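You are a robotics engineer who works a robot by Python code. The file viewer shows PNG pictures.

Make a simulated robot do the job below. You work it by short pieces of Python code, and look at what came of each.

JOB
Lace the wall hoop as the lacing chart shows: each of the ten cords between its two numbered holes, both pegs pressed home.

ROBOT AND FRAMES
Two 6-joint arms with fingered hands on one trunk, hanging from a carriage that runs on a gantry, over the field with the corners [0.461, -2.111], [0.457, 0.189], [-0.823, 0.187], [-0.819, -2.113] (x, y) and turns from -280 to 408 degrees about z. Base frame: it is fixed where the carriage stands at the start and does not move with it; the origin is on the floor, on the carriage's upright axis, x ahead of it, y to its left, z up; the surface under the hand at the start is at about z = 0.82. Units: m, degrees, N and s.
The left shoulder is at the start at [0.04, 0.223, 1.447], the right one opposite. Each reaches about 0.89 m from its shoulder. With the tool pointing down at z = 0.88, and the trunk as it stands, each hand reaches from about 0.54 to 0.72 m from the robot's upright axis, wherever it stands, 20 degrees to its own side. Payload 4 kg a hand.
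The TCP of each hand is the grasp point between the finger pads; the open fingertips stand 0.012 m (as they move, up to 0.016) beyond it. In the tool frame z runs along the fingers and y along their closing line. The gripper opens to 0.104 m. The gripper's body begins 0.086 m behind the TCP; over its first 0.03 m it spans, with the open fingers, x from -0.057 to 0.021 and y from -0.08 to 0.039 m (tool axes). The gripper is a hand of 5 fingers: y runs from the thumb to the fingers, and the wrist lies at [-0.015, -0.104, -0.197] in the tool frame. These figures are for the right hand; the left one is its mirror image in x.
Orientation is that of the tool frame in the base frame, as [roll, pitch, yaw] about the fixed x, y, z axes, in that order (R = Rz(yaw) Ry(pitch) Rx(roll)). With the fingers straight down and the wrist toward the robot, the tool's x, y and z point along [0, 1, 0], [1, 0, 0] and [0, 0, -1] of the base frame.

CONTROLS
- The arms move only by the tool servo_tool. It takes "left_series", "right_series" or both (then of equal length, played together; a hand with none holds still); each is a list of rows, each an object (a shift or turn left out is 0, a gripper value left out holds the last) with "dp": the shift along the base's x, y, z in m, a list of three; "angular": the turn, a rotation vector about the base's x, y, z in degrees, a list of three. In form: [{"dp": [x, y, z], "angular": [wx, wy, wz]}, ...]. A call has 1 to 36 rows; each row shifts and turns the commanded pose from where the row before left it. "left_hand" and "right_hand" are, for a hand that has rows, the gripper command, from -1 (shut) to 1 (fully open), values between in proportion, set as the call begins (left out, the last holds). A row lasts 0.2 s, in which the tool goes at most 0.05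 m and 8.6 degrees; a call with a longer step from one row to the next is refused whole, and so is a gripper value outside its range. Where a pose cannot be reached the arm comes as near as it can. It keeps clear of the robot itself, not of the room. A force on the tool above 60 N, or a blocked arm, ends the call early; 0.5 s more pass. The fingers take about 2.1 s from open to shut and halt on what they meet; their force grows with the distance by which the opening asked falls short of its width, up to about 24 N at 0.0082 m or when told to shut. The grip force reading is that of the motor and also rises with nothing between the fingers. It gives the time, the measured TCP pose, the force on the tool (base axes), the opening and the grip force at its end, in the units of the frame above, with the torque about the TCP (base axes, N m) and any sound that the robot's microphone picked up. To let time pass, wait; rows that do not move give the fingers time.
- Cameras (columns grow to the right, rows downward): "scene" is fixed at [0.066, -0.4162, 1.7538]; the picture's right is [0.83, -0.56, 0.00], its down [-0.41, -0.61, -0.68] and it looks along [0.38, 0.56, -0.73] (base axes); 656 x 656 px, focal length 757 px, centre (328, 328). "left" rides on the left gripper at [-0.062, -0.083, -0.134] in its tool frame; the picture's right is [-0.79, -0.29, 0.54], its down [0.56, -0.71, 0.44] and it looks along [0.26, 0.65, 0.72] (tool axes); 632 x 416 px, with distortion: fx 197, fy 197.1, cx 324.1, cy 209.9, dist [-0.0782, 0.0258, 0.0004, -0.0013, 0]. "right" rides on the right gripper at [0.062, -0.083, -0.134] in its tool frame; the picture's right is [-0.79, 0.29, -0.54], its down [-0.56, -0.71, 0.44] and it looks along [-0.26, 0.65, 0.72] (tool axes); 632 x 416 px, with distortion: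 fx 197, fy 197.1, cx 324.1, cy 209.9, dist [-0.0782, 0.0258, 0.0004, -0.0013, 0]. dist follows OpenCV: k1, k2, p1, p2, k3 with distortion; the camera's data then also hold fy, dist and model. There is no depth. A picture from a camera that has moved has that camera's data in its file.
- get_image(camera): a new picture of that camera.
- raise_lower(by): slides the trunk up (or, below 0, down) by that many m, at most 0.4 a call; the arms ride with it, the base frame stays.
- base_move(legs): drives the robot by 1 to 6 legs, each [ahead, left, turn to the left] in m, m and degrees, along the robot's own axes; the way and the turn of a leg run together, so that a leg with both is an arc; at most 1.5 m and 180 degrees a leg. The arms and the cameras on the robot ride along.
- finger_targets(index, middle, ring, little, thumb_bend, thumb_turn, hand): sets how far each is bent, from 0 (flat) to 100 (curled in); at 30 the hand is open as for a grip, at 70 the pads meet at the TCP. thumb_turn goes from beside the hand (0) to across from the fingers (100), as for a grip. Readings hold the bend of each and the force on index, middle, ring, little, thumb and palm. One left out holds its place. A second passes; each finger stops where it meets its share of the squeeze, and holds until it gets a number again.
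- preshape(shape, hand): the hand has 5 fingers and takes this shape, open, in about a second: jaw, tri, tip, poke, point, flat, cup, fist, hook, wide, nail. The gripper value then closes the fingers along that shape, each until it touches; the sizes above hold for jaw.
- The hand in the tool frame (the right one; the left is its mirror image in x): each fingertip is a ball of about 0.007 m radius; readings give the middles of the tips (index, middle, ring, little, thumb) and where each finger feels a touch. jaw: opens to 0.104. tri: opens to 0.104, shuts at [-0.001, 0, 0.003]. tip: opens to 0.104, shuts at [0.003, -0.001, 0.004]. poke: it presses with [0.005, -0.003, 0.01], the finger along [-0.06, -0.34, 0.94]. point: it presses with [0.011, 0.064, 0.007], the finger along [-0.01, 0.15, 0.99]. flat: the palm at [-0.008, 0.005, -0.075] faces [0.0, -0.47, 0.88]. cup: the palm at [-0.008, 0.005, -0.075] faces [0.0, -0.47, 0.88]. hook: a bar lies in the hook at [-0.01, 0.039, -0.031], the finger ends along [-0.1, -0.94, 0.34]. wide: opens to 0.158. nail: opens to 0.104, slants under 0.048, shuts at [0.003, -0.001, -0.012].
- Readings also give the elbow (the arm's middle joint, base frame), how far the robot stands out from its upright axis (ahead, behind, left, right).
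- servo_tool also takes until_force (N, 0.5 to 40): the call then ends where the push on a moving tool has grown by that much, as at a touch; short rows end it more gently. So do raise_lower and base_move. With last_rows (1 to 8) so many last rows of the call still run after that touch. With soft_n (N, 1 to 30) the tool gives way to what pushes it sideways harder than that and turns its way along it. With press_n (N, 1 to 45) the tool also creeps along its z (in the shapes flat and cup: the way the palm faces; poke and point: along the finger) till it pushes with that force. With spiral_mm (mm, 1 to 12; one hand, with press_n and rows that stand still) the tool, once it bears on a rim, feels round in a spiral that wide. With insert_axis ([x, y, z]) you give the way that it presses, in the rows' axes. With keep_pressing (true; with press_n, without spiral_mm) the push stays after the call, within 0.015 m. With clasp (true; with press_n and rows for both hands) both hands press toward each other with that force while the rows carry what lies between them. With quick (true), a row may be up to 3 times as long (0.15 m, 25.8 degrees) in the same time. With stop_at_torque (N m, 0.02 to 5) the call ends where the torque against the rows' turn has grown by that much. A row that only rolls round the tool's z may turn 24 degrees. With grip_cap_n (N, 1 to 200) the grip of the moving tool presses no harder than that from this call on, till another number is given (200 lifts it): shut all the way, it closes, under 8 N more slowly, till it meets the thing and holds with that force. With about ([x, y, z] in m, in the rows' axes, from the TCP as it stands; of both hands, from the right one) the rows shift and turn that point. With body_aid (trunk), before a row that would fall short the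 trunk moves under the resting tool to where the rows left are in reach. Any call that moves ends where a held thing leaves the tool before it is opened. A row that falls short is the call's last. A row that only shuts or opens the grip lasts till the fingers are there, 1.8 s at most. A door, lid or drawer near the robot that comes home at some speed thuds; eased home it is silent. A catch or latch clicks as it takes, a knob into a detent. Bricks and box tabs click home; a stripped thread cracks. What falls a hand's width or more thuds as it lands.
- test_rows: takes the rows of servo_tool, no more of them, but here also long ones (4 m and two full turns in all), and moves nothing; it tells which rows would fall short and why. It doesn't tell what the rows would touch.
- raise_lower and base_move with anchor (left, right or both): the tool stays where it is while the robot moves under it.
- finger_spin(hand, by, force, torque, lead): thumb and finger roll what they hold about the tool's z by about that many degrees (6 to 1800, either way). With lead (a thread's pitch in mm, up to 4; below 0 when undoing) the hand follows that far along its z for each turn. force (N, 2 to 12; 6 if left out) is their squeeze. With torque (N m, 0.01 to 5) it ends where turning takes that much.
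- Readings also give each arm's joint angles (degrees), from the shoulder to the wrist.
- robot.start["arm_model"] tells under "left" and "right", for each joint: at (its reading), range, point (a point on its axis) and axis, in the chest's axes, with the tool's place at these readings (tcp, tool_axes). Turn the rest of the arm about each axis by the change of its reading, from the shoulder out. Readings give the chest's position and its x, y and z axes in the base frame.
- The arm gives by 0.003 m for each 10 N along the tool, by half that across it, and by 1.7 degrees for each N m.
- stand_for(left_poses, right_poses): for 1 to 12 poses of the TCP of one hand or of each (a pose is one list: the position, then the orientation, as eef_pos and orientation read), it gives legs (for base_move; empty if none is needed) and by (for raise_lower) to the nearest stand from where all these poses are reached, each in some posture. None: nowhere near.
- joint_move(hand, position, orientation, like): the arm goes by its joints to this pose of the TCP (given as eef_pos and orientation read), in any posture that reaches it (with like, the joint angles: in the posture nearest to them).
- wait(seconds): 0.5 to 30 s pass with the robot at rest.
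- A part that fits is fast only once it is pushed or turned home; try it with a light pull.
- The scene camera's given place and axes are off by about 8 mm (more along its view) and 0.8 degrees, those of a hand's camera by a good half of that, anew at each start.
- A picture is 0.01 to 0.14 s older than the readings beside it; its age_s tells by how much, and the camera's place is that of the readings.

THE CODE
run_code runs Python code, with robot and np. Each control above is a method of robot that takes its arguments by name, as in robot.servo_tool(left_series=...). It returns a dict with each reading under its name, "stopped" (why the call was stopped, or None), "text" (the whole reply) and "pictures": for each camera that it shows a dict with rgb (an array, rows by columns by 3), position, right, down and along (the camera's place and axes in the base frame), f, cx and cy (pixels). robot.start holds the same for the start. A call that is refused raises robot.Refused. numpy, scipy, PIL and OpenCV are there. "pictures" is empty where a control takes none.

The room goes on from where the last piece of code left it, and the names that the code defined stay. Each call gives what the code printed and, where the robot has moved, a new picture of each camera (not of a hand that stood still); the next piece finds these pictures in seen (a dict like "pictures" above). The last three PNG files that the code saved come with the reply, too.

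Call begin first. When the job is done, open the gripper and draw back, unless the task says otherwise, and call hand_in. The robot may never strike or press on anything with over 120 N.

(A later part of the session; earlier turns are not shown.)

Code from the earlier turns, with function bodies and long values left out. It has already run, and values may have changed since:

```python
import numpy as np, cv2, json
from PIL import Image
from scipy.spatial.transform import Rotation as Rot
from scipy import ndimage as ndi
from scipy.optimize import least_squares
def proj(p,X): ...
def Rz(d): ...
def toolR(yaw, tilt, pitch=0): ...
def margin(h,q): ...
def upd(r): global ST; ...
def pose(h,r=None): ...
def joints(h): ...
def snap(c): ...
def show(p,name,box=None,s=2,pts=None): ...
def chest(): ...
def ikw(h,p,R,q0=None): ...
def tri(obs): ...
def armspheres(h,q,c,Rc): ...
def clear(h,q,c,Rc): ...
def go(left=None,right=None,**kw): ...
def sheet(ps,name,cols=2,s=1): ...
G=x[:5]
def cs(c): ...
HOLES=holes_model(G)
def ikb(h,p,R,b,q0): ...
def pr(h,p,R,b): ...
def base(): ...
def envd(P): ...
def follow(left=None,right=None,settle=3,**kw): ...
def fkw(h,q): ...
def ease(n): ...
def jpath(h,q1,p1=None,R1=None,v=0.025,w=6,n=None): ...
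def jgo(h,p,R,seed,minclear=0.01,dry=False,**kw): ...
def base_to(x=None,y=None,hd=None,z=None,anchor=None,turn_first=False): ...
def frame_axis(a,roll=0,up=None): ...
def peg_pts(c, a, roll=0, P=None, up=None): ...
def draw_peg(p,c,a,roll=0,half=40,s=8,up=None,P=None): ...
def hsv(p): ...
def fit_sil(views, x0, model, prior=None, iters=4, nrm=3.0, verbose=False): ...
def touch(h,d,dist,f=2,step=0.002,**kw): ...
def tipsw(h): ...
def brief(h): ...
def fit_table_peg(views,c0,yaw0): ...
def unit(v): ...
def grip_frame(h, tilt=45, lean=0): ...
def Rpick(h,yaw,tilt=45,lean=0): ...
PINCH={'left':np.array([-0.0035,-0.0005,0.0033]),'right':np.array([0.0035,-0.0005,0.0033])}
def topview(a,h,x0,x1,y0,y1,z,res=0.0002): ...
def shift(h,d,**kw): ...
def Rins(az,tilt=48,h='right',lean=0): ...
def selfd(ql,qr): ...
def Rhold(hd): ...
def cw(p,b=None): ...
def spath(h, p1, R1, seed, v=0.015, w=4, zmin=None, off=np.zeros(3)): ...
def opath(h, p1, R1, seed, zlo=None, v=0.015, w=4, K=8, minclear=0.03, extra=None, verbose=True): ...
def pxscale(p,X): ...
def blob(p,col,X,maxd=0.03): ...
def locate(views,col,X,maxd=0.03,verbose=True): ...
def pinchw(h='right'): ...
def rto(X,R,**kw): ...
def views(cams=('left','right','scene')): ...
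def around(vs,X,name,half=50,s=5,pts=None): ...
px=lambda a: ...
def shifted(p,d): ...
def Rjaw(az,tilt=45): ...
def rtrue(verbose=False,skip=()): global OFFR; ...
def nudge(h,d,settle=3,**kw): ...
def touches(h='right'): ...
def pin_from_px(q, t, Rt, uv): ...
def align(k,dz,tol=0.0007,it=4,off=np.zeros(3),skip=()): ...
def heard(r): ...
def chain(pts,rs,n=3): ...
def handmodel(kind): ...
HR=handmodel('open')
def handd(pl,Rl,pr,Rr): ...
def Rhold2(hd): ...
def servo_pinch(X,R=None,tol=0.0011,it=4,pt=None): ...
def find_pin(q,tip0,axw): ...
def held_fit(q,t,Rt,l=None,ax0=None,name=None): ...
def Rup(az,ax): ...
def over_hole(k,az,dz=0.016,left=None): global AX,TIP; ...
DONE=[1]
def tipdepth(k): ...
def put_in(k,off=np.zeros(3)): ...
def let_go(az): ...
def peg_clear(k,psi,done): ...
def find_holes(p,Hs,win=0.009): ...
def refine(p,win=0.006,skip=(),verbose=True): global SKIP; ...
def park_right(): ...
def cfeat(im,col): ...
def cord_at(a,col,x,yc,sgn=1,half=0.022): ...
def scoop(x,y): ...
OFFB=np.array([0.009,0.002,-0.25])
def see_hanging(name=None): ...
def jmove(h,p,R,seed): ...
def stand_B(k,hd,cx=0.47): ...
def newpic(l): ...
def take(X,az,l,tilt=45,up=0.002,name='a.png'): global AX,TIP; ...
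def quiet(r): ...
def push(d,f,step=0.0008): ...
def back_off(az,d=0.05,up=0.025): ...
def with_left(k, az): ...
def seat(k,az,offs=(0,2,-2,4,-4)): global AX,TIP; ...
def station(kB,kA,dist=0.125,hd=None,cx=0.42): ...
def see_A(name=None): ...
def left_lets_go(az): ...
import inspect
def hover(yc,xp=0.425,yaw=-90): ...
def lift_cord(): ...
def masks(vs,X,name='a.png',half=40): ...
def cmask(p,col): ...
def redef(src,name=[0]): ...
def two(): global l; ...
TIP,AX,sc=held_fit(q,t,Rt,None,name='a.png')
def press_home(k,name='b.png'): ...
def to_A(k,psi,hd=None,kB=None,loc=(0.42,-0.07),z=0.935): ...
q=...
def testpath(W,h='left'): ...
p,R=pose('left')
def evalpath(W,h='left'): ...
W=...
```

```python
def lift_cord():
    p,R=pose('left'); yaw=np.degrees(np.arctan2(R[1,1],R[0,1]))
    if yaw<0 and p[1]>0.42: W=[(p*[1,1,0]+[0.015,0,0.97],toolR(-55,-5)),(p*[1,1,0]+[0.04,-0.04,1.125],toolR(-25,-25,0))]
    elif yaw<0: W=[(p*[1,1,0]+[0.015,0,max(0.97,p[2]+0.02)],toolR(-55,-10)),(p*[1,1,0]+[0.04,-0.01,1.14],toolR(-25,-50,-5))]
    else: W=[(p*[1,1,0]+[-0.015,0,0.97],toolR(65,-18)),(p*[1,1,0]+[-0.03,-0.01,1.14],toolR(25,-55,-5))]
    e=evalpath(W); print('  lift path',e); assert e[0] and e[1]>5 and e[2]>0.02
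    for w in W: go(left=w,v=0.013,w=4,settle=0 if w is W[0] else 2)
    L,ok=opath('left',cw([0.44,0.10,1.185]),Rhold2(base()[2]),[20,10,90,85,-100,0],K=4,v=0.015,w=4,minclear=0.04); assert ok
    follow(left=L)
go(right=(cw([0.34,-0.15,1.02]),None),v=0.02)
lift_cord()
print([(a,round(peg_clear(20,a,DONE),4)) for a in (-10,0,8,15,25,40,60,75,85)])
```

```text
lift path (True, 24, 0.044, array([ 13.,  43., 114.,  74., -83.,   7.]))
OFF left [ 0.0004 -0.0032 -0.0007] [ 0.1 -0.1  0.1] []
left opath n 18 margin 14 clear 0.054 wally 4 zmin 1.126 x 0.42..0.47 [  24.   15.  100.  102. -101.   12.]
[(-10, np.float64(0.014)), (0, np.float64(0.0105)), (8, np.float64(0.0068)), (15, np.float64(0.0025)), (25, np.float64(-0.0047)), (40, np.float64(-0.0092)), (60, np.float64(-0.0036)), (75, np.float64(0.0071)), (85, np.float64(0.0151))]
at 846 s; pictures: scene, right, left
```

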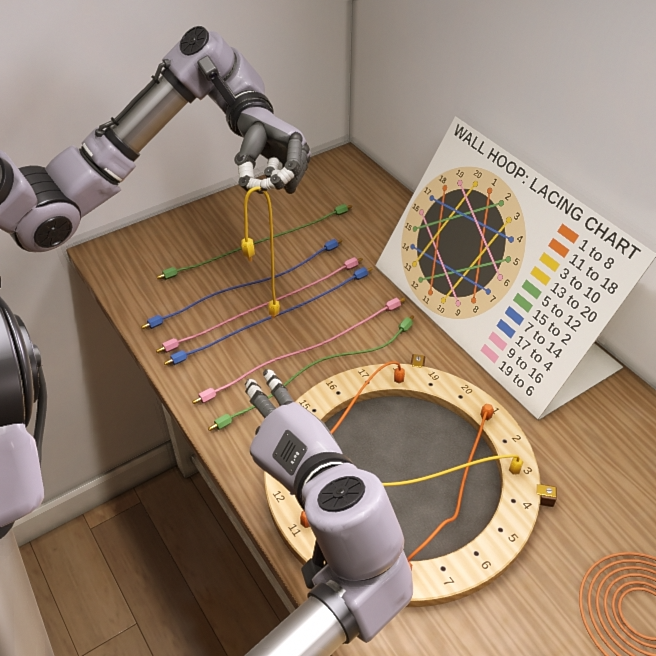

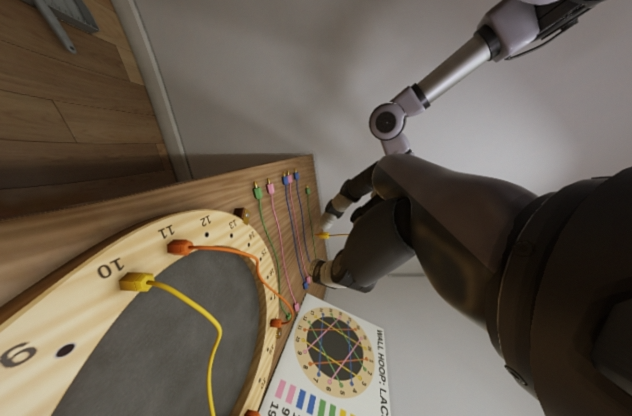

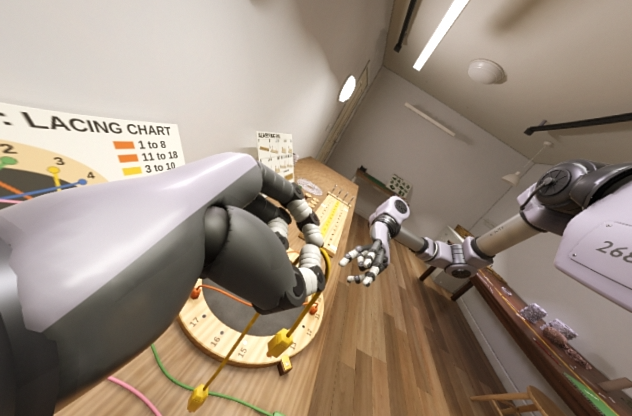

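```python
def plan_B(k,hds,psis,cx=0.47):
    for hd in hds:
        xy=np.minimum(HOLES[k-1][:2]-Rz(hd)[:2,:2]@[cx,0.0],[0.12,0.183]); b=[*xy,hd,1.41]; loc=Rz(-hd)[:2,:2]@(HOLES[k-1][:2]-xy)
        for psi in psis:
            R=Rins(psi,45); o=[]
            for X in (HOLES[k-1]+[0,0,0.012],cw([min(loc[0],0.47),0,0.937],b)):
                q,ok,c,Rc=ikb('right',X-R@PINCH['right'],R,b,[5,3,75,-112,78,32]); o.append((ok,round(margin('right',q)),round(clear('right',q,c,Rc)[0],3),q.round().astype(int).tolist()))
            print(hd,psi,loc.round(3),'gap %.4f'%peg_clear(k,psi,DONE),o)
plan_B(20,(-5,-12,-16),(0,8))
```

```text
-5 0 [0.515 0.004] gap 0.0105 [(False, 0, 0.022, [3, -8, 66, -119, 41, 40]), (False, 0, 0.101, [-7, -8, 94, -133, 53, 58])]
-5 8 [0.515 0.004] gap 0.0068 [(True, 1, 0.026, [6, -7, 63, -116, 49, 36]), (True, 0, 0.109, [-4, -8, 91, -128, 59, 54])]
-12 0 [0.523 0.011] gap 0.0105 [(False, 0, 0.026, [7, -8, 62, -117, 47, 36]), (False, 0, 0.109, [-4, -8, 91, -129, 58, 54])]
-12 8 [0.523 0.011] gap 0.0068 [(True, 2, 0.026, [11, -6, 57, -115, 54, 32]), (True, 2, 0.109, [-1, -6, 87, -125, 65, 50])]
-16 0 [0.523 0.041] gap 0.0105 [(False, 0, 0.019, [9, -8, 58, -119, 49, 34]), (True, 1, 0.109, [-3, -7, 89, -126, 62, 52])]
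-16 8 [0.523 0.041] gap 0.0068 [(False, 0, 0.025, [13, -8, 53, -117, 56, 30]), (True, 3, 0.109, [1, -5, 86, -123, 68, 48])]
at 846 s; pictures: none, as the robot has not moved
```

```python
redef(inspect.getsource(stand_B).replace("cx=0.47):","cx=0.47,cy=0.0):").replace("[cx,0.0]","[cx,cy]"))
stand_B(20,-9,cy=-0.04)
B,A_,l=see_hanging('a.png'); masks([l,rtrue()[0],cs('scene')],B if B is not None else pose('left')[0]+OFFB,'b.png')
```

```text
base [ 0.1285  0.1847 -9.4     1.4176]
OFF left [-0.0003 -0.0034  0.0004] [-0.1 -0.  -0.1] []
  hole in chest frame [ 0.5157 -0.0226] [  26.   -3.   96.   84. -103.   12.]
[('left', ([221.8, 376.0], 278)), ('right', ([304.8, 267.8], 315)), ('scene', ([427.0, 356.6], 611))]
  -> [0.5876 0.1095 0.9333] [1.9, 0.9, 2.6]
[('left', ([285.5, 337.7], 340)), ('right', None), ('scene', ([417.8, 284.3], 266))]
  -> [0.5585 0.1206 1.0839] [0.3, 0.2]
  offsets [ 0.0099  0.0072 -0.2471] [-0.0206  0.0133 -0.0965]
at 856 s; pictures: scene, right, left, a.png, b.png
```

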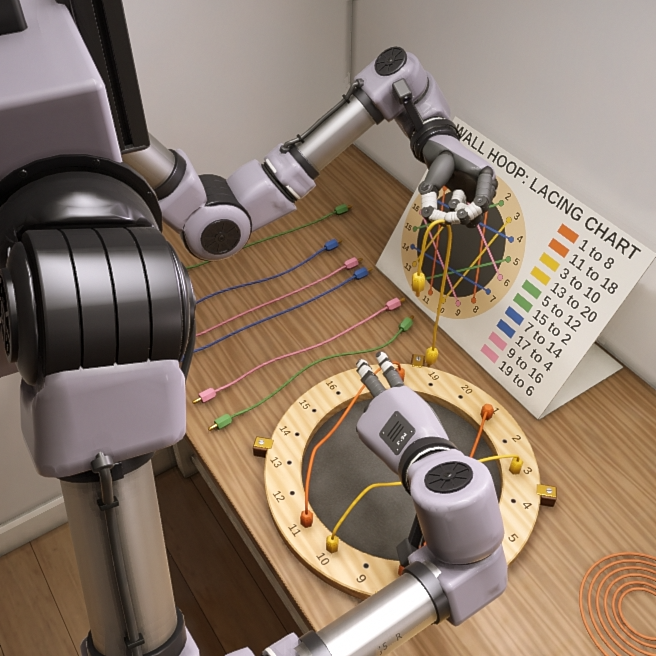

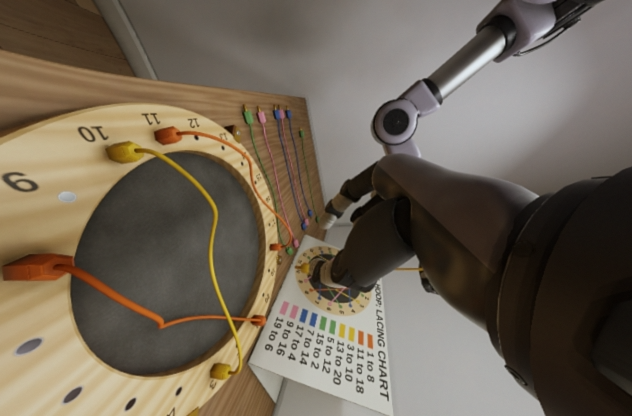

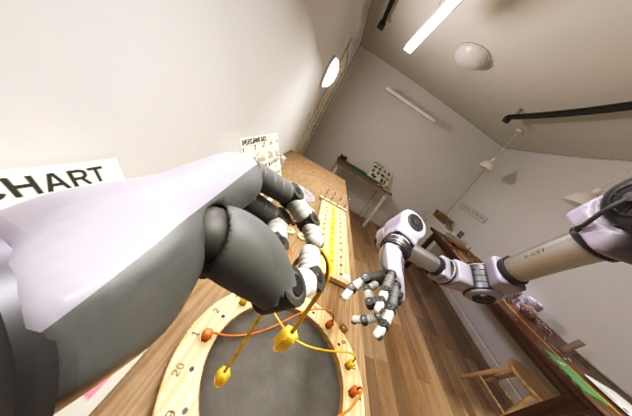

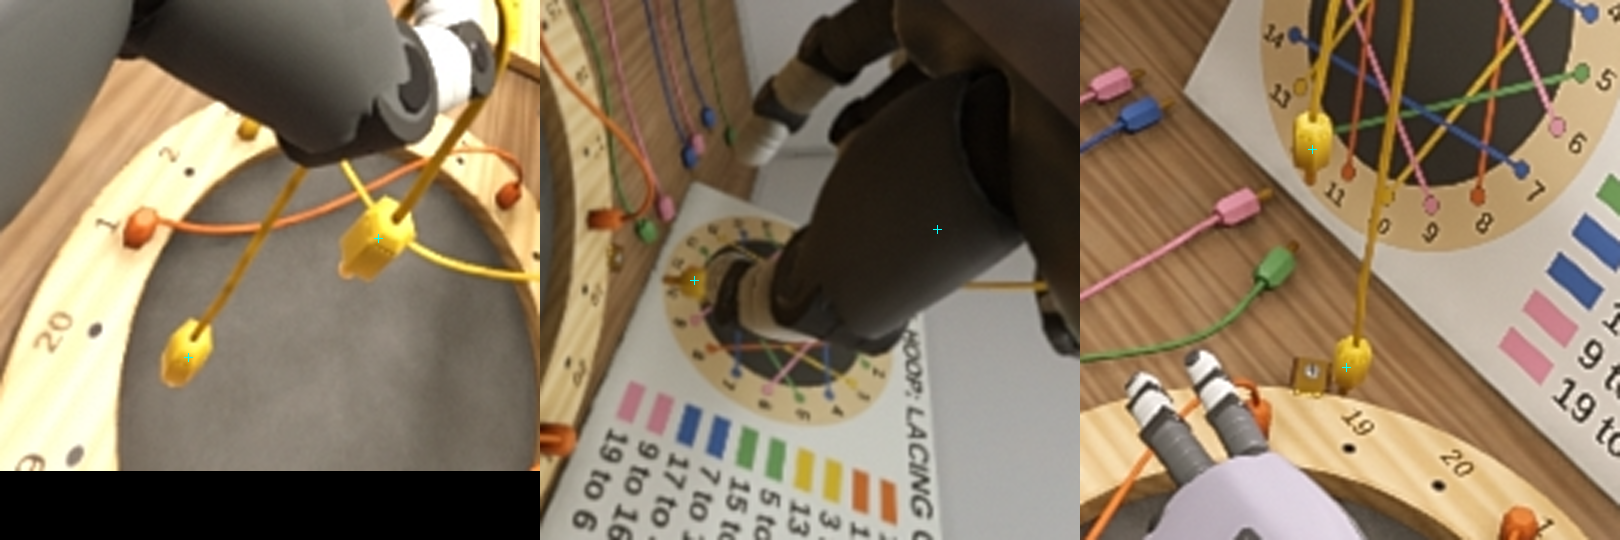

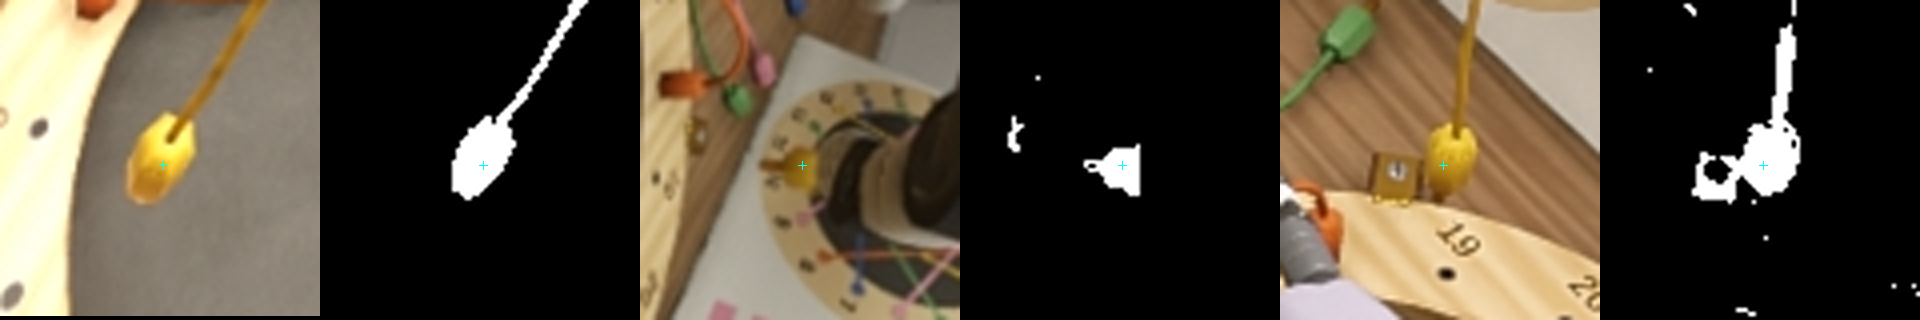

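```python
s=cs('scene'); B,e=tri([(l,(221.8,376.0)),(s,(431.7,355.0))]); print(B,e)
OFFA=np.array([-0.0206,0.0133,-0.0965])
take(B,20,l,usel=False)
```

```text
[0.5899 0.1089 0.9368] [0.5, 0.4]
  peg [0.5892 0.1056 0.9366] moved mm [-0.7 -3.3 -0.2] [('left', 240), ('right', 457)]
  hand gap 0.118
  servo err mm [0.5 0.7 0.4] steps 0
  peg off by px 0.44764576850341664
  grip [11.7, 0.0, 0.0, 0.0, 11.8, 0.0] [0.0066, 0.0088, 0.0005] [-0.0008, -0.0155, 0.0044] 0.01
  held: pin score 0.70 edges [30] cost 0.27 axis [-0.057  0.106 -0.993] grip-centre mm [ 3.8 -0.4  0.5]
at 872 s; pictures: scene, right, a.png
```

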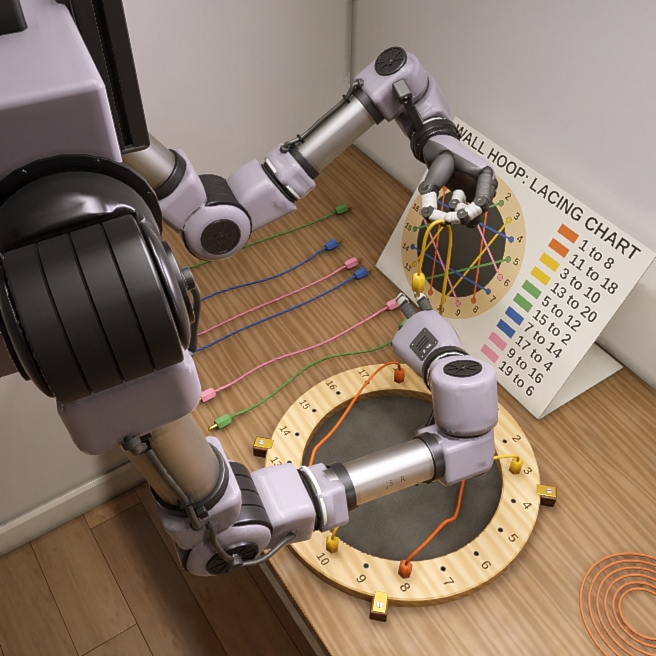

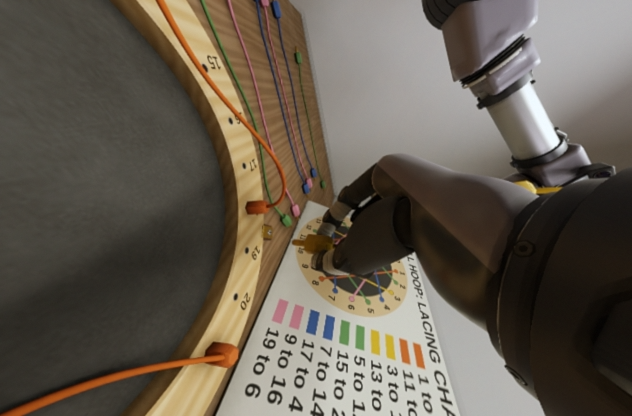

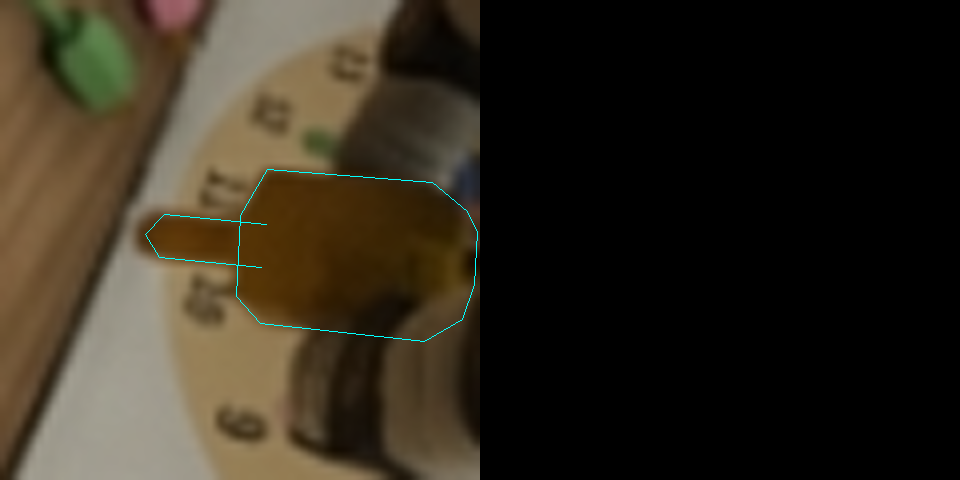

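```python
def gapR(k,R,done=None,dz=0.012):
    p=HOLES[k-1]+[0,0,dz]-R@PINCH['right']; P=HR[0]@R.T+p; best=1
    for j in (DONE if done is None else done):
        if j==k: continue
        dh=np.linalg.norm(P[:,:2]-HOLES[j-1][:2],axis=1); dzz=P[:,2]-(G[2]+0.027)
        best=min(best,(np.hypot(np.maximum(dh-0.009,0),np.maximum(dzz,0))-HR[1]).min())
    return best
def options(k,psis):
    for psi in psis:
        R=Rup(psi,AX); q,ok=ikw('right',HOLES[k-1]-[0,0,0.014]-R@TIP,R); print(psi,ok,q.round(),round(margin('right',q)),'gap %.4f'%gapR(k,R),'clear %.3f %s'%clear('right',q,*chest())[:2])
options(20,(0,4,8,12,16))
```

```text
0 True [   4.   -7.   66. -123.   44.   38.] 1 gap 0.0114 clear 0.030 hoop
4 True [   6.   -6.   65. -122.   47.   36.] 2 gap 0.0097 clear 0.030 hoop
8 True [   7.   -5.   63. -121.   51.   33.] 3 gap 0.0081 clear 0.030 hoop
12 True [   9.   -4.   61. -120.   54.   31.] 4 gap 0.0060 clear 0.030 hoop
16 True [  11.   -4.   59. -119.   58.   28.] 4 gap 0.0040 clear 0.030 hoop
at 872 s; pictures: none, as the robot has not moved
```

```python
OFFS=(0,-2,2,-4,4)
with_left(20,8)
sn=seat(20,8,OFFS); print(sn)
```

```text
OFF left [0.0001 0.004  0.0012] [0. 0. 0.] []
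OFF left [ 0.0002 -0.0008 -0.0031] [0. 0. 0.] []
  right holes [2, 16, 17, 19, 20] shift [-0.9 -2.5 -1.2] res 0.04
  held: pin score 0.65 edges [29] cost 0.23 axis [-0.039  0.002 -0.999] grip-centre mm [ 4.  -0.9  0.4]
  tip-hole mm [-0.3 -0.7 18.9] [   6.   -5.   71. -125.   54.   40.]
  servo err mm [0.2 0.5 0.3] steps 2
  offset 0 push [-0.3 -0.7 -7.6] [-0.6, -0.8, 2.2] []
    [  0.5  -0.2 -11.7] [-0.18  1.08  8.62] []
  end [  0.5  -0.2 -11.7] [-0.18  1.08  8.62] no snap
  open [0.0085, 0.0242, 0.0031] [0.0002, -0.0219, 0.0022] [0.0, 0.0, 0.0, 0.0, 0.0, 0.0] [-0.2, 0.7, 0.8]
False
at 893 s; pictures: scene, right, left, b.png
```

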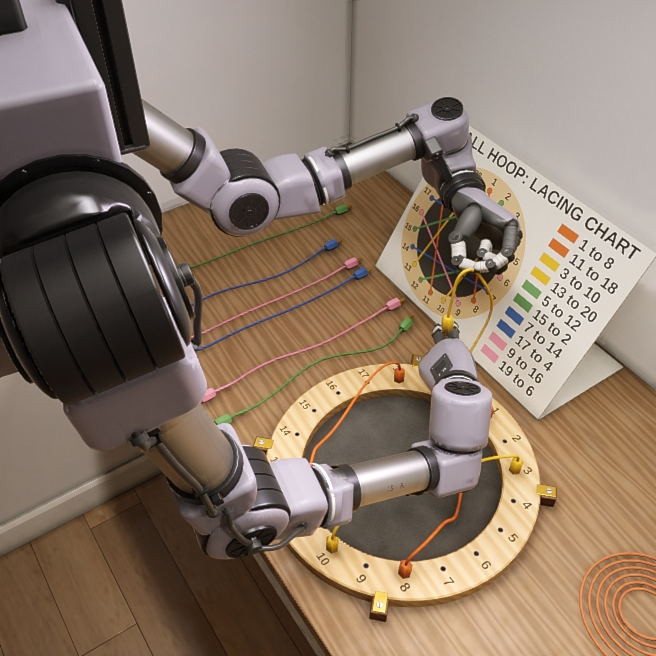

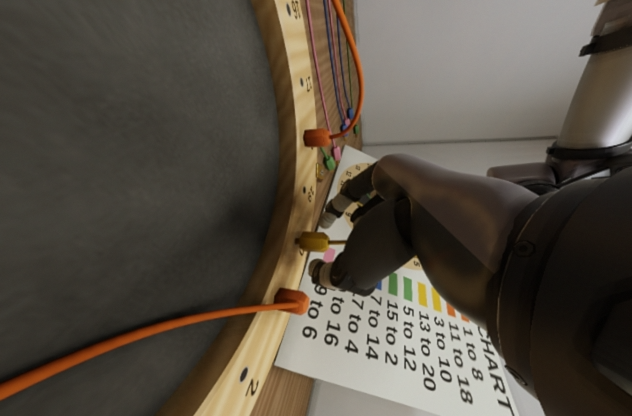

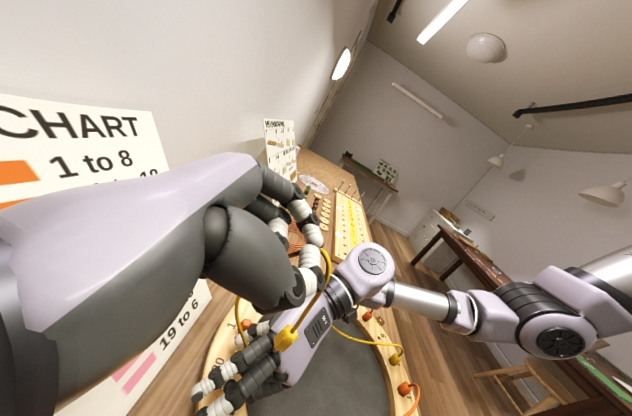

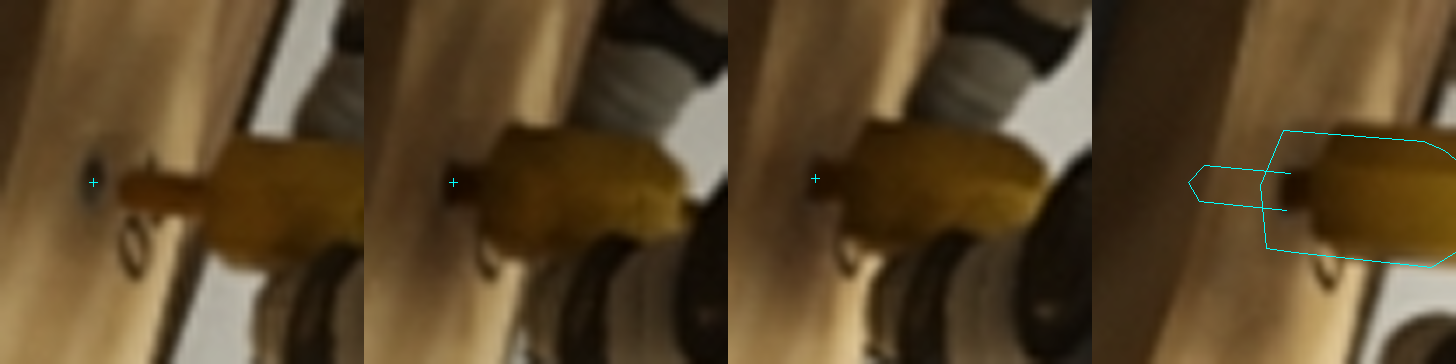

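```python
print(press_home(20))
```

```text
servo err mm [-0.1 -0.4 -0.2] steps 1
  closed [0.006, 0.0073, 0.0029] [0.0001, -0.0066, 0.0029] [0.0, 0.0, 0.0, 0.1, 0.0, 0.1]
  push [ 1.7  0.7 39.3] [0.1, 0.0, 3.2] []
    [ 1.5  0.1 37.5] [ 0.8  -0.81  2.44] [] [0.0, 0.0, 0.1, 0.1, 0.1, 0.0]
    [ 1.1  0.1 36.3] [ 1.51 -0.93  2.83] [] [0.0, 0.0, 0.0, 0.0, 0.0, 0.0]
    [ 1.4  0.  35.6] [2.38 0.76 4.2 ] [] [2.4, 0.0, 0.1, 0.0, 0.1, 0.1]
    [ 1.6  0.6 35.1] [2.51 0.94 8.02] [] [5.9, 0.0, 0.0, 0.0, 0.1, 0.0]
    [ 2.4  0.6 33.7] [2.17 0.31 9.38] [] [6.6, 0.0, 0.0, 0.1, 0.0, 0.0]
    [ 2.2  0.7 30.4] [2.5  0.29 8.42] ['heard: snap'] [3.9, 0.0, 0.1, 0.0, 0.0, 0.0]
  end [ 2.8  1.9 30.3] [1.88, 0.31, 10.34]
True
at 919 s; pictures: scene, right, b.png
```

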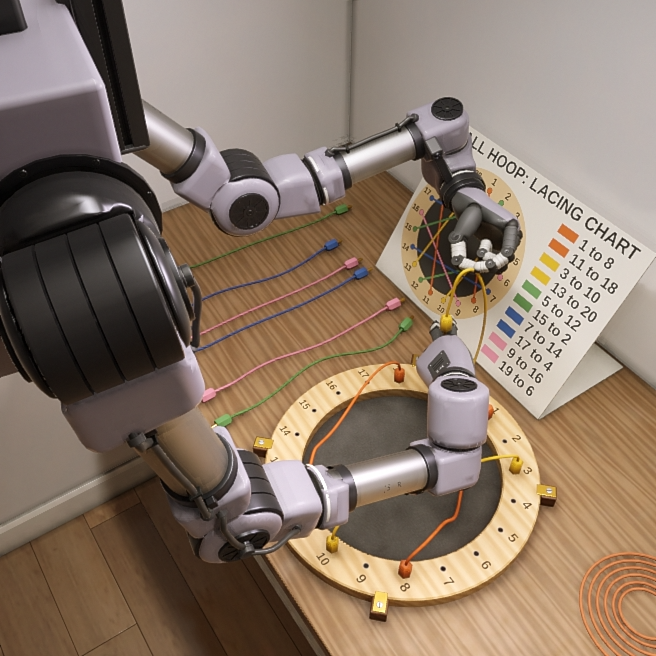

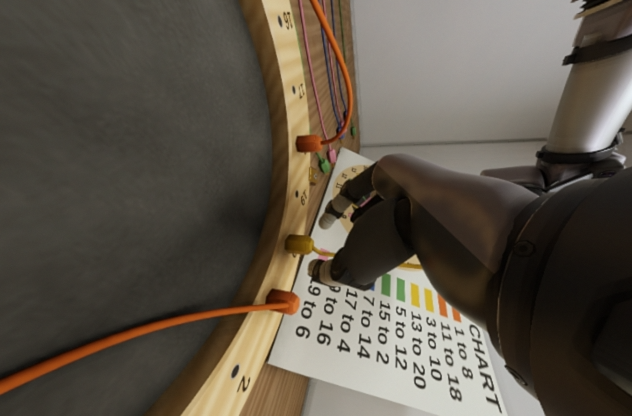

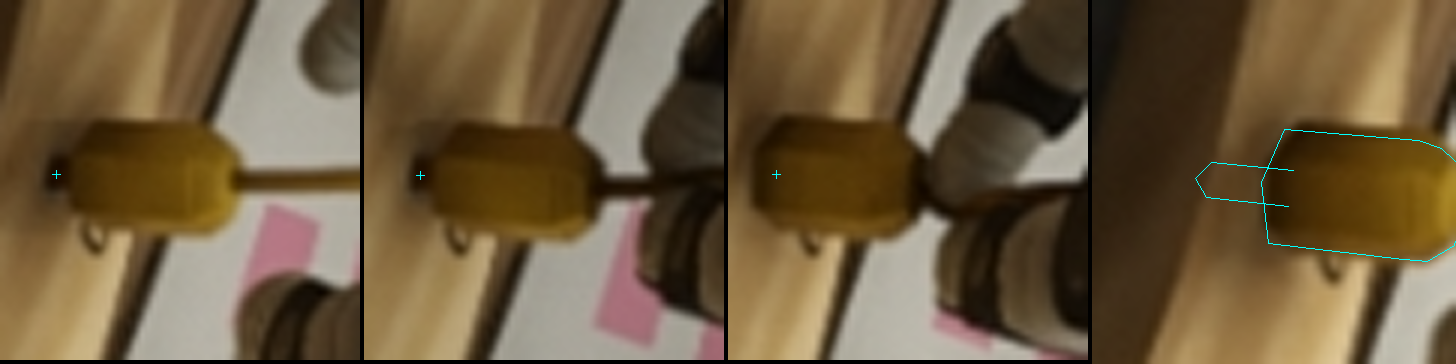

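```python
back_off(8,up=0.02)
station(20,13,hd=0)
A_,l,n=see_A('c.png')
```

```text
left ok q [  26.   -3.   73.   79. -100.  -12.] margin 5 clear -0.004 chart 10
Traceback (most recent call last):
  File "code122", line 2, in <module>
    station(20,13,hd=0)
    ~~~~~~~^^^^^^^^^^^^
  File "code81", line 9, in station
    l0=Rz(-b[2])[:2,:2]@(pl[:2]-b[:2]); go(left=(cw([*(l0+loc)/2,1.05]),Rhold2(b[2])),v=0.008)
                                        ~~^^^^^^^^^^^^^^^^^^^^^^^^^^^^^^^^^^^^^^^^^^^^^^^^^^^^
  File "code9", line 39, in go
    check(h,p0 if t[0] is None else t[0],R0 if t[1] is None else t[1]); raise RuntimeError('check failed')
                                                                        ^^^^^^^^^^^^^^^^^^^^^^^^^^^^^^^^^^
RuntimeError: check failed
at 930 s; pictures: scene, right, left
```

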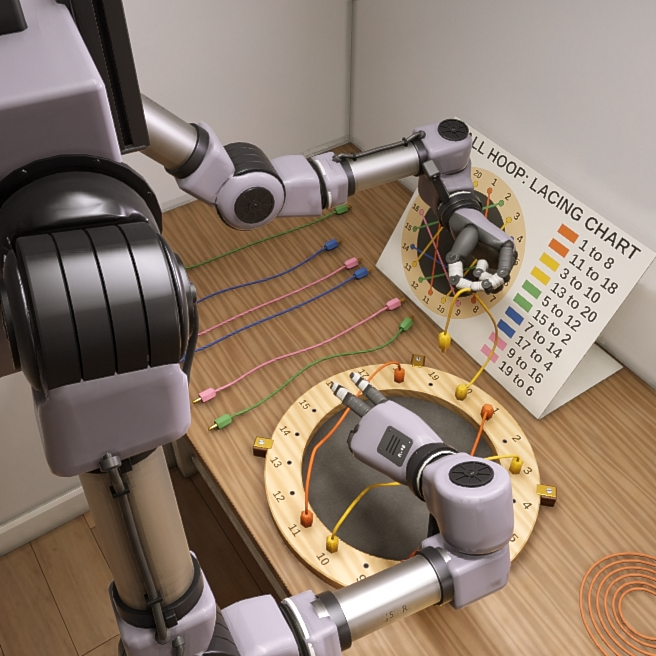

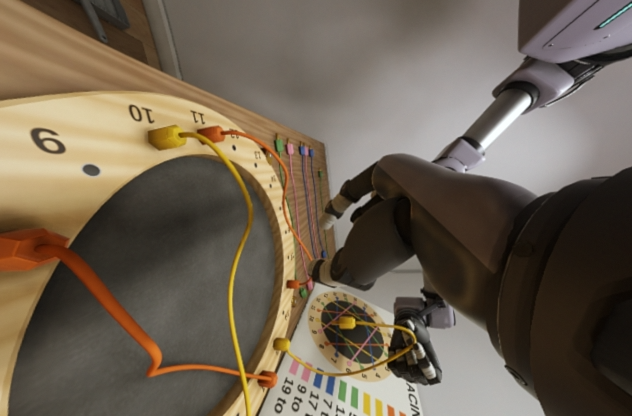

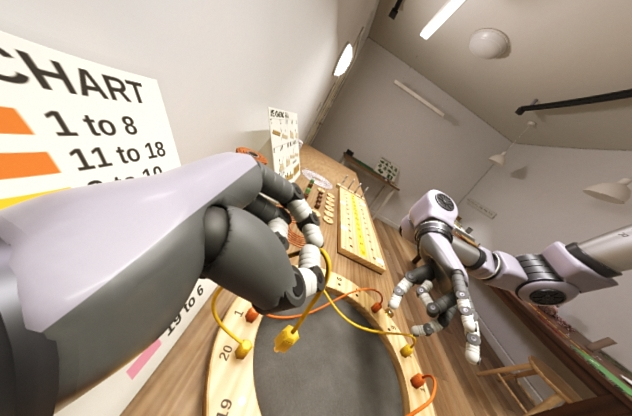

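```python
brief('left'); print(clear('left',joints('left'),*chest()),pose('left')[0],joints('left'))
P,rad=armspheres('left',joints('left'),*chest()); print(P[8:13].round(3),rad[8:13])
s0=robot.start['pictures']['scene']['rgb']; s1=snap('scene')['rgb']
for name,(x,y) in {'corner':(540,410),'left':(385,266),'text':(490,335),'top':(620,235)}.items():
    a0=cv2.cvtColor(s0[y-20:y+20,x-20:x+20],cv2.COLOR_RGB2GRAY).astype(np.float32); a1=cv2.cvtColor(s1[y-20:y+20,x-20:x+20],cv2.COLOR_RGB2GRAY).astype(np.float32)
    print(name,np.round(cv2.phaseCorrelate(a0,a1)[0],2))
```

```text
left p [0.6275, 0.0908, 1.0503] F [-0.1, -0.2, -0.1] mF [-0.07, -0.26, -0.38] w 0.0001 ff [0.0, 0.0, 0.1, 0.0, 0.1, 0.0] []
(-0.007627753486388993, 'chart', 10) [0.6275 0.0908 1.0503] [ 36.8  -3.3  56.1  78.2 -98.1 -18.7]
[[0.657 0.297 1.104]
 [0.734 0.284 1.085]
 [0.737 0.288 1.056]
 [0.731 0.278 1.125]
 [0.717 0.232 1.076]] [0.055 0.055 0.05  0.05  0.045]
corner [0.1  0.02]
left [0.22 0.01]
text [0.05 0.18]
top [-0.01  0.02]
at 930 s; pictures: none, as the robot has not moved
```

```python
shift('left',Rz(base()[2])@[-0.05,0,0],v=0.008); print(clear('left',joints('left'),*chest()))
def station(kB,kA,dist=0.125,hd=None,cx=0.42):
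    b=base(); hd=b[2] if hd is None else hd
    go(right=(cw([0.33,-0.12,0.975]),Rins(b[2]+50,45)),v=0.018)
    pl,Rl=pose('left')
    X=HOLES[kB-1][:2]+dist*unit(HOLES[kA-1]-HOLES[kB-1])[:2]
    xy=np.minimum(X-Rz(hd)[:2,:2]@[cx,-0.003],[0.12,0.183]); loc=Rz(-hd)[:2,:2]@(X-xy); loc[1]=max(loc[1],-0.005)
    # half of the arm's share first, so that the cord is never drawn tight
    l0=Rz(-b[2])[:2,:2]@(pl[:2]-b[:2]); lm=(l0+loc)/2; lm[0]=min(lm[0],0.45); go(left=(cw([*lm,1.055]),Rhold2(b[2])),v=0.008)
    b1=[*xy,hd,b[3]]
    for bb in ([*xy,b[2],b[3]],b1,[b[0],b[1],hd,b[3]]):
        Rc=Rz(bb[2]); c=np.array([bb[0],bb[1],bb[3]]); print('   via',np.round(bb[:3],3),'clear %.3f %s'%clear('left',joints('left'),c,Rc)[:2],'cord span %.3f'%np.linalg.norm(cw([*lm,0],bb)[:2]-HOLES[kB-1][:2]))
    tf=np.linalg.norm(cw([*lm,0],[b[0],b[1],hd])[:2]-HOLES[kB-1][:2])<np.linalg.norm(cw([*lm,0],[*xy,b[2]])[:2]-HOLES[kB-1][:2])-0.03 and np.linalg.norm(cw([*lm,0],[*xy,b[2]])[:2]-HOLES[kB-1][:2])>0.14
    via=[b[0],b[1],hd,b[3]] if tf else [*xy,b[2],b[3]]
    for bb in (via,b1):
        assert clear('left',joints('left'),np.array([bb[0],bb[1],bb[3]]),Rz(bb[2]))[0]>0.01 and np.linalg.norm(cw([*lm,0],bb)[:2]-HOLES[kB-1][:2])<0.155
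    print('base',base_to(xy[0],xy[1],hd,turn_first=tf))
    go(left=(cw([*loc,0.930-OFFA[2]]),Rhold2(base()[2])),v=0.008); upd(robot.wait(seconds=2.0)); print('  left',pose('left')[0],joints('left').round())
station(20,13,hd=0)
A_,l,n=see_A('c.png')
```

```text
(0.036285585901343814, 'chart', 10)
   via [ 0.09  0.1  -9.4 ] clear 0.087 chart cord span 0.125
   via [0.09 0.1  0.  ] clear 0.113 chart cord span 0.106
   via [0.129 0.185 0.   ] clear 0.077 chart cord span 0.120
base [ 0.0841  0.0966 -0.2     1.418 ]
  left [0.5038 0.0928 1.0285] [  17.   -4.   83.   78. -100.  -12.]
  A [0.4832 0.1036 0.9328] offset [-0.0206  0.0108 -0.0957] [('left', 0.3), ('scene', 0.5)]
at 942 s; pictures: scene, right, left, c.png
```

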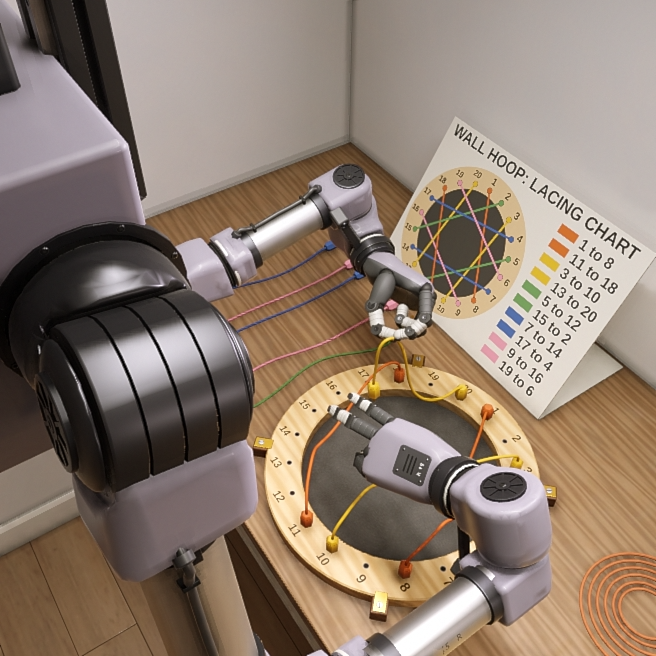

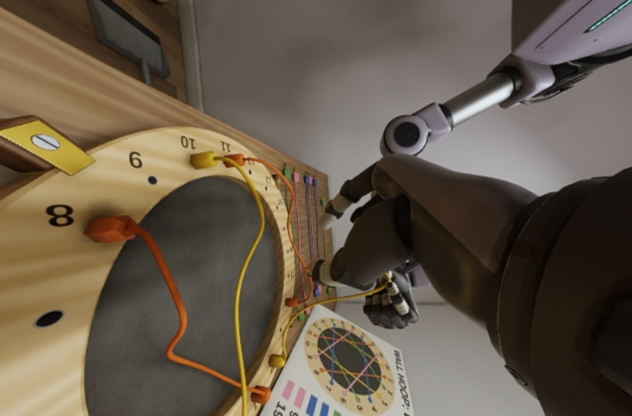

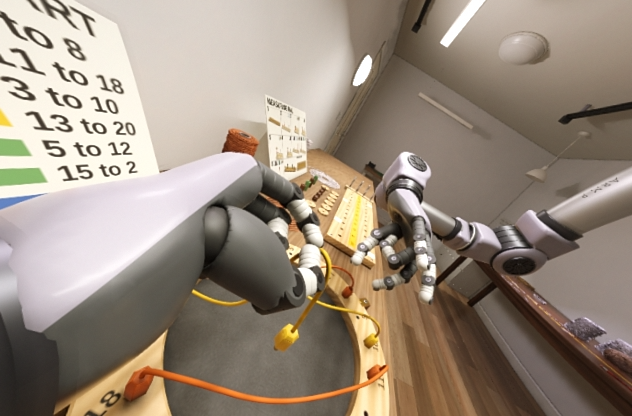

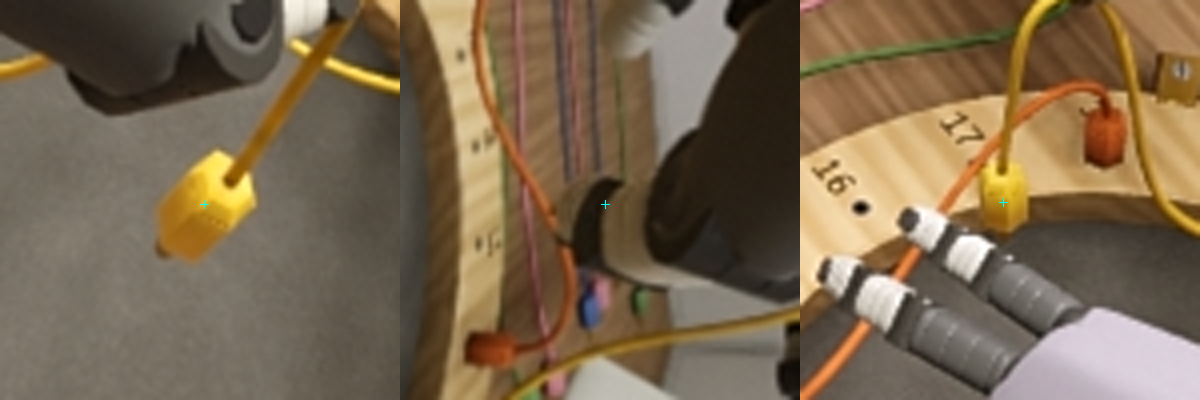

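```python
take(A_,base()[2]+52,l)
left_lets_go(base()[2]+52)
print([(a,round(peg_clear(13,a,DONE),4)) for a in (10,20,30,40,50,60)])
```

```text
peg [0.4837 0.1047 0.9353] moved mm [0.5 1.  2.5] [('left', 328), ('right', 279)]
  hand gap 0.014
  servo err mm [ 0.2  0.1 -0.1] steps 1
  peg off by px 0.7221975423145811
  grip [10.3, 0.1, 0.0, 0.1, 10.2, 0.1] [0.0065, 0.0085, 0.0026] [-0.002, -0.0159, 0.0045] 0.0103
  held: pin score 0.69 edges [29, 20] cost 0.27 axis [-0.022  0.056 -0.998] grip-centre mm [1.7 0.5 0.6]
[(10, np.float64(0.0218)), (20, np.float64(0.0197)), (30, np.float64(0.0188)), (40, np.float64(0.0217)), (50, np.float64(0.0182)), (60, np.float64(0.0181))]
at 966 s; pictures: scene, right, left, a.png
```

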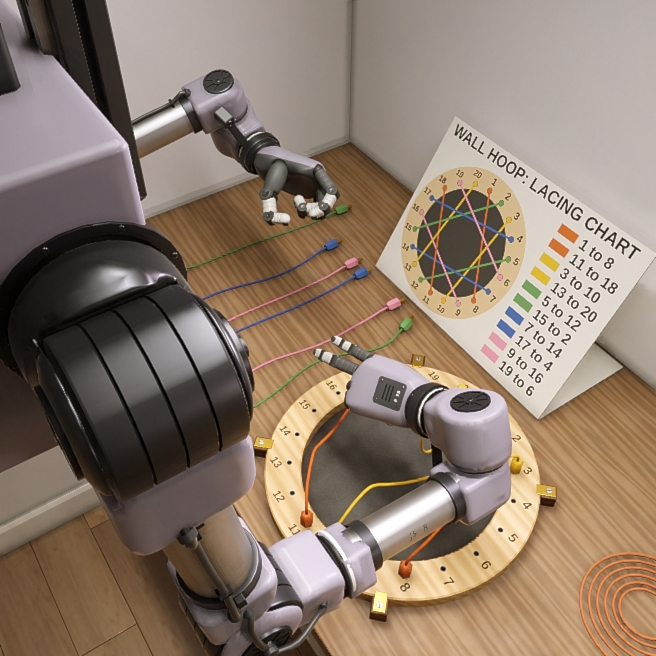

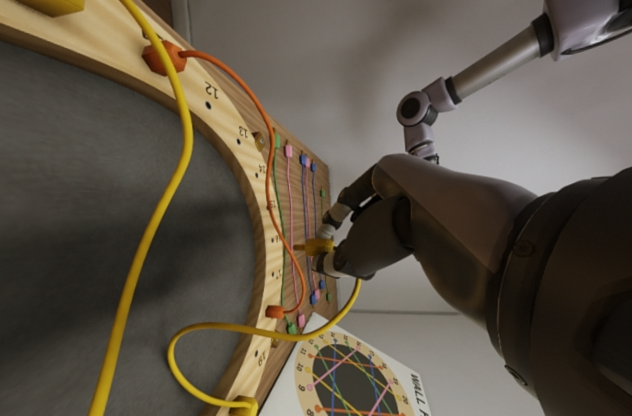

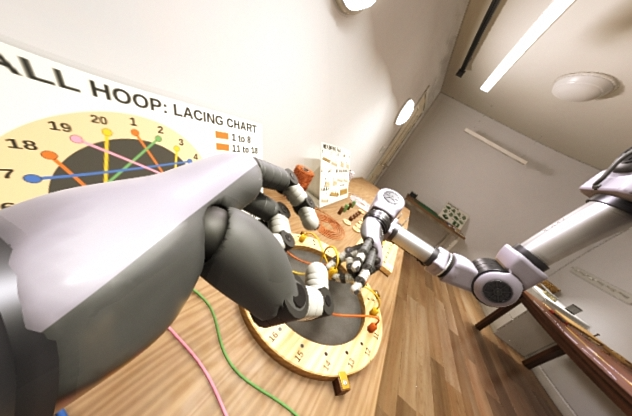

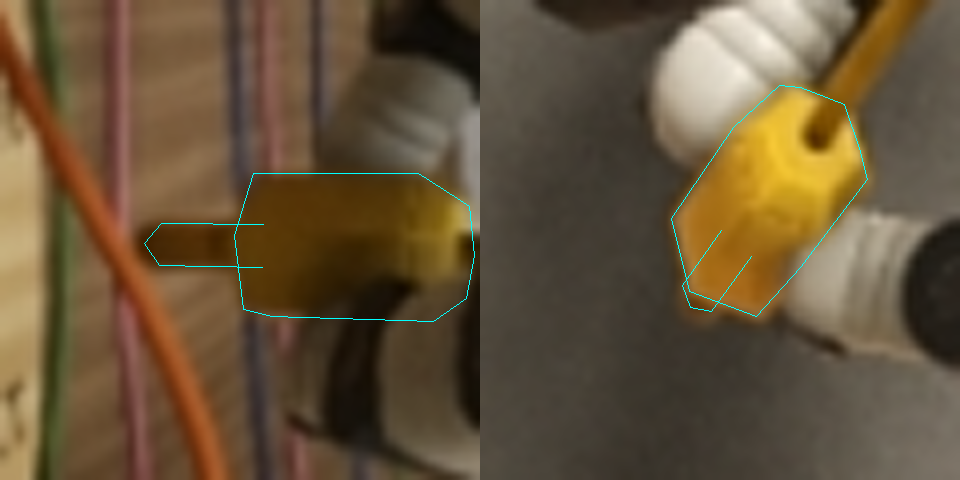

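```python
rto(cw([0.42,-0.07,0.945]),Rup(35,AX),v=0.012,w=4)
print(base_to(-0.03,0.13,0))
from skimage.morphology import skeletonize
```

```text
[-0.025   0.133  -0.2     1.4182]
Traceback (most recent call last):
  File "code126", line 3, in <module>
    from skimage.morphology import skeletonize
ModuleNotFoundError: No module named 'skimage'
at 970 s; pictures: scene, right, left
```

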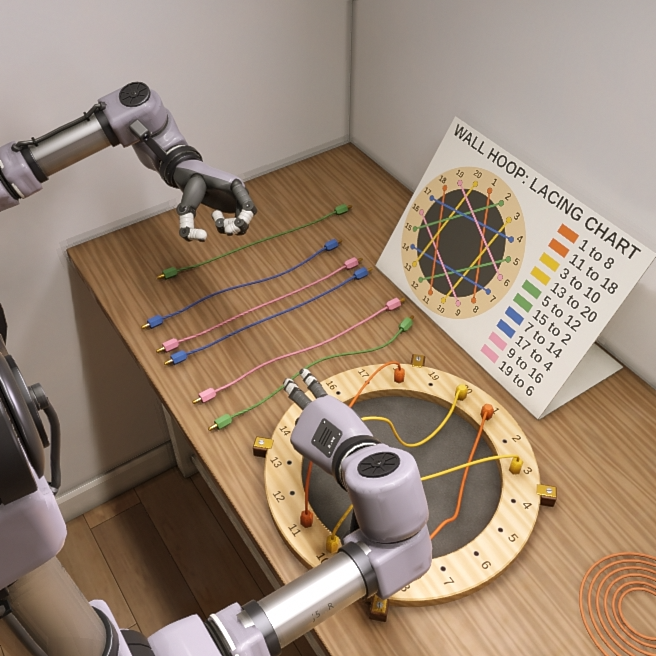

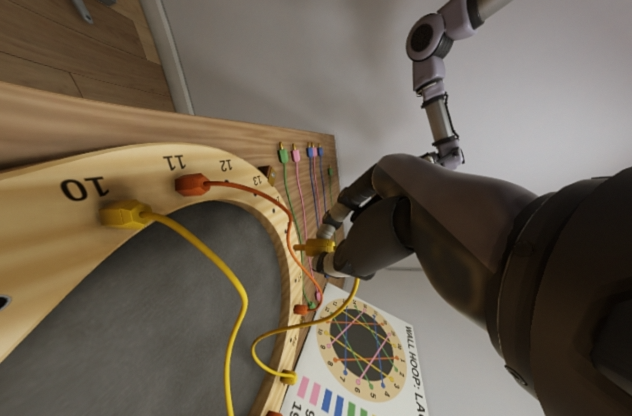

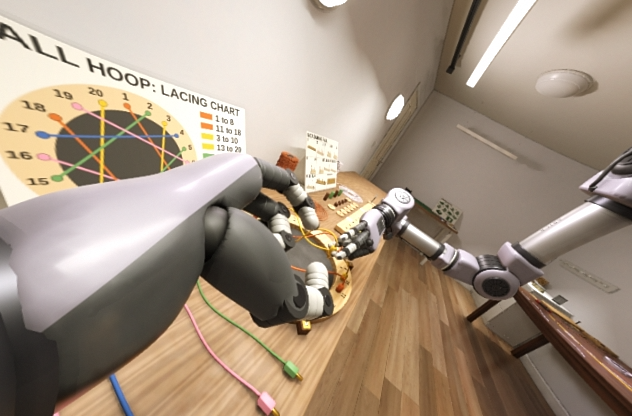

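```python
def cord3d(col,k1,k2,views,N=21,starts=(-0.05,-0.02,0.02,0.05)):
    a=HOLES[k1-1]+[0,0,0.024]; b=HOLES[k2-1]+[0,0,0.024]; n=np.cross(unit(b-a),[0,0,1.]); DT=[]
    for p in views:
        m=cmask(p,col); DT.append(ndi.distance_transform_edt(~m)-0.3*ndi.distance_transform_edt(m).clip(0,2)+0.6)
    def pts(x): return np.vstack([a,x.reshape(-1,3),b])
    def res(x):
        P=pts(x); M=np.vstack([P[1:-1],(P[1:]+P[:-1])/2]); r=[]
        for p,D in zip(views,DT):
            U=proj(p,M); ins=(U[:,0]>0)&(U[:,0]<D.shape[1]-1)&(U[:,1]>0)&(U[:,1]<D.shape[0]-1)
            d=ndi.map_coordinates(D,[U[:,1],U[:,0]],order=1,mode='nearest'); r.append(np.where(ins,np.sqrt(2*np.log1p((d/2)**2)),1.5))
        L=np.linalg.norm(np.diff(P,axis=0),axis=1)
        return np.r_[np.concatenate(r),(L-0.34/(N-1))/0.002,np.diff(P,2,axis=0).ravel()/0.006,np.minimum(P[:,2]-0.824,0)/0.001]
    best=None; t=np.linspace(0,1,N)[1:-1,None]
    for o in starts:
        for zz in (0.0,0.025):
            x0=a+(b-a)*t+np.sin(np.pi*t)*n*o+np.sin(np.pi*t)**0.4*[0,0,zz]
            s_=least_squares(res,x0.ravel(),x_scale=0.002,max_nfev=40)
            if best is None or s_.cost<best.cost: best=s_
    return pts(best.x),best.cost
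def plan_view(C,name='a.png',extra=None):
    S=2000; im=np.full((900,900,3),255,np.uint8); f=lambda P:(int(450-(P[1]-G[1])*S),int(450-(P[0]-G[0])*S))
    for k in range(20):
        cv2.circle(im,f(HOLES[k]),17 if k+1 in DONE else 6,(0,0,0),1); cv2.putText(im,str(k+1),f(G[:3]*[1,1,0]+(HOLES[k]-G[:3]*[1,1,0])*1.18),0,0.6,(0,0,0),1)
    for P,c in C:
        for u,v in zip(P,P[1:]): cv2.line(im,f(u),f(v),c,3)
        for u in P[::2]: cv2.putText(im,'%d'%round((u[2]-0.8424)*1000),f(u),0,0.4,(0,0,0),1)
    Image.fromarray(im).save(name)
q,t,Rt=rtrue(); s1=cs('scene')
P,c=cord3d('orange',11,18,[q,s,l]); print(c)
plan_view([(P,(255,120,0))])
sheet([show(p,None,(200,100,500,416) if p['cam']!='scene' else (250,300,550,616),2,proj(p,P)) for p in (q,s,l)],'b.png',3)
```

```text
14.714556466035638
at 971 s; pictures: a.png, b.png
```

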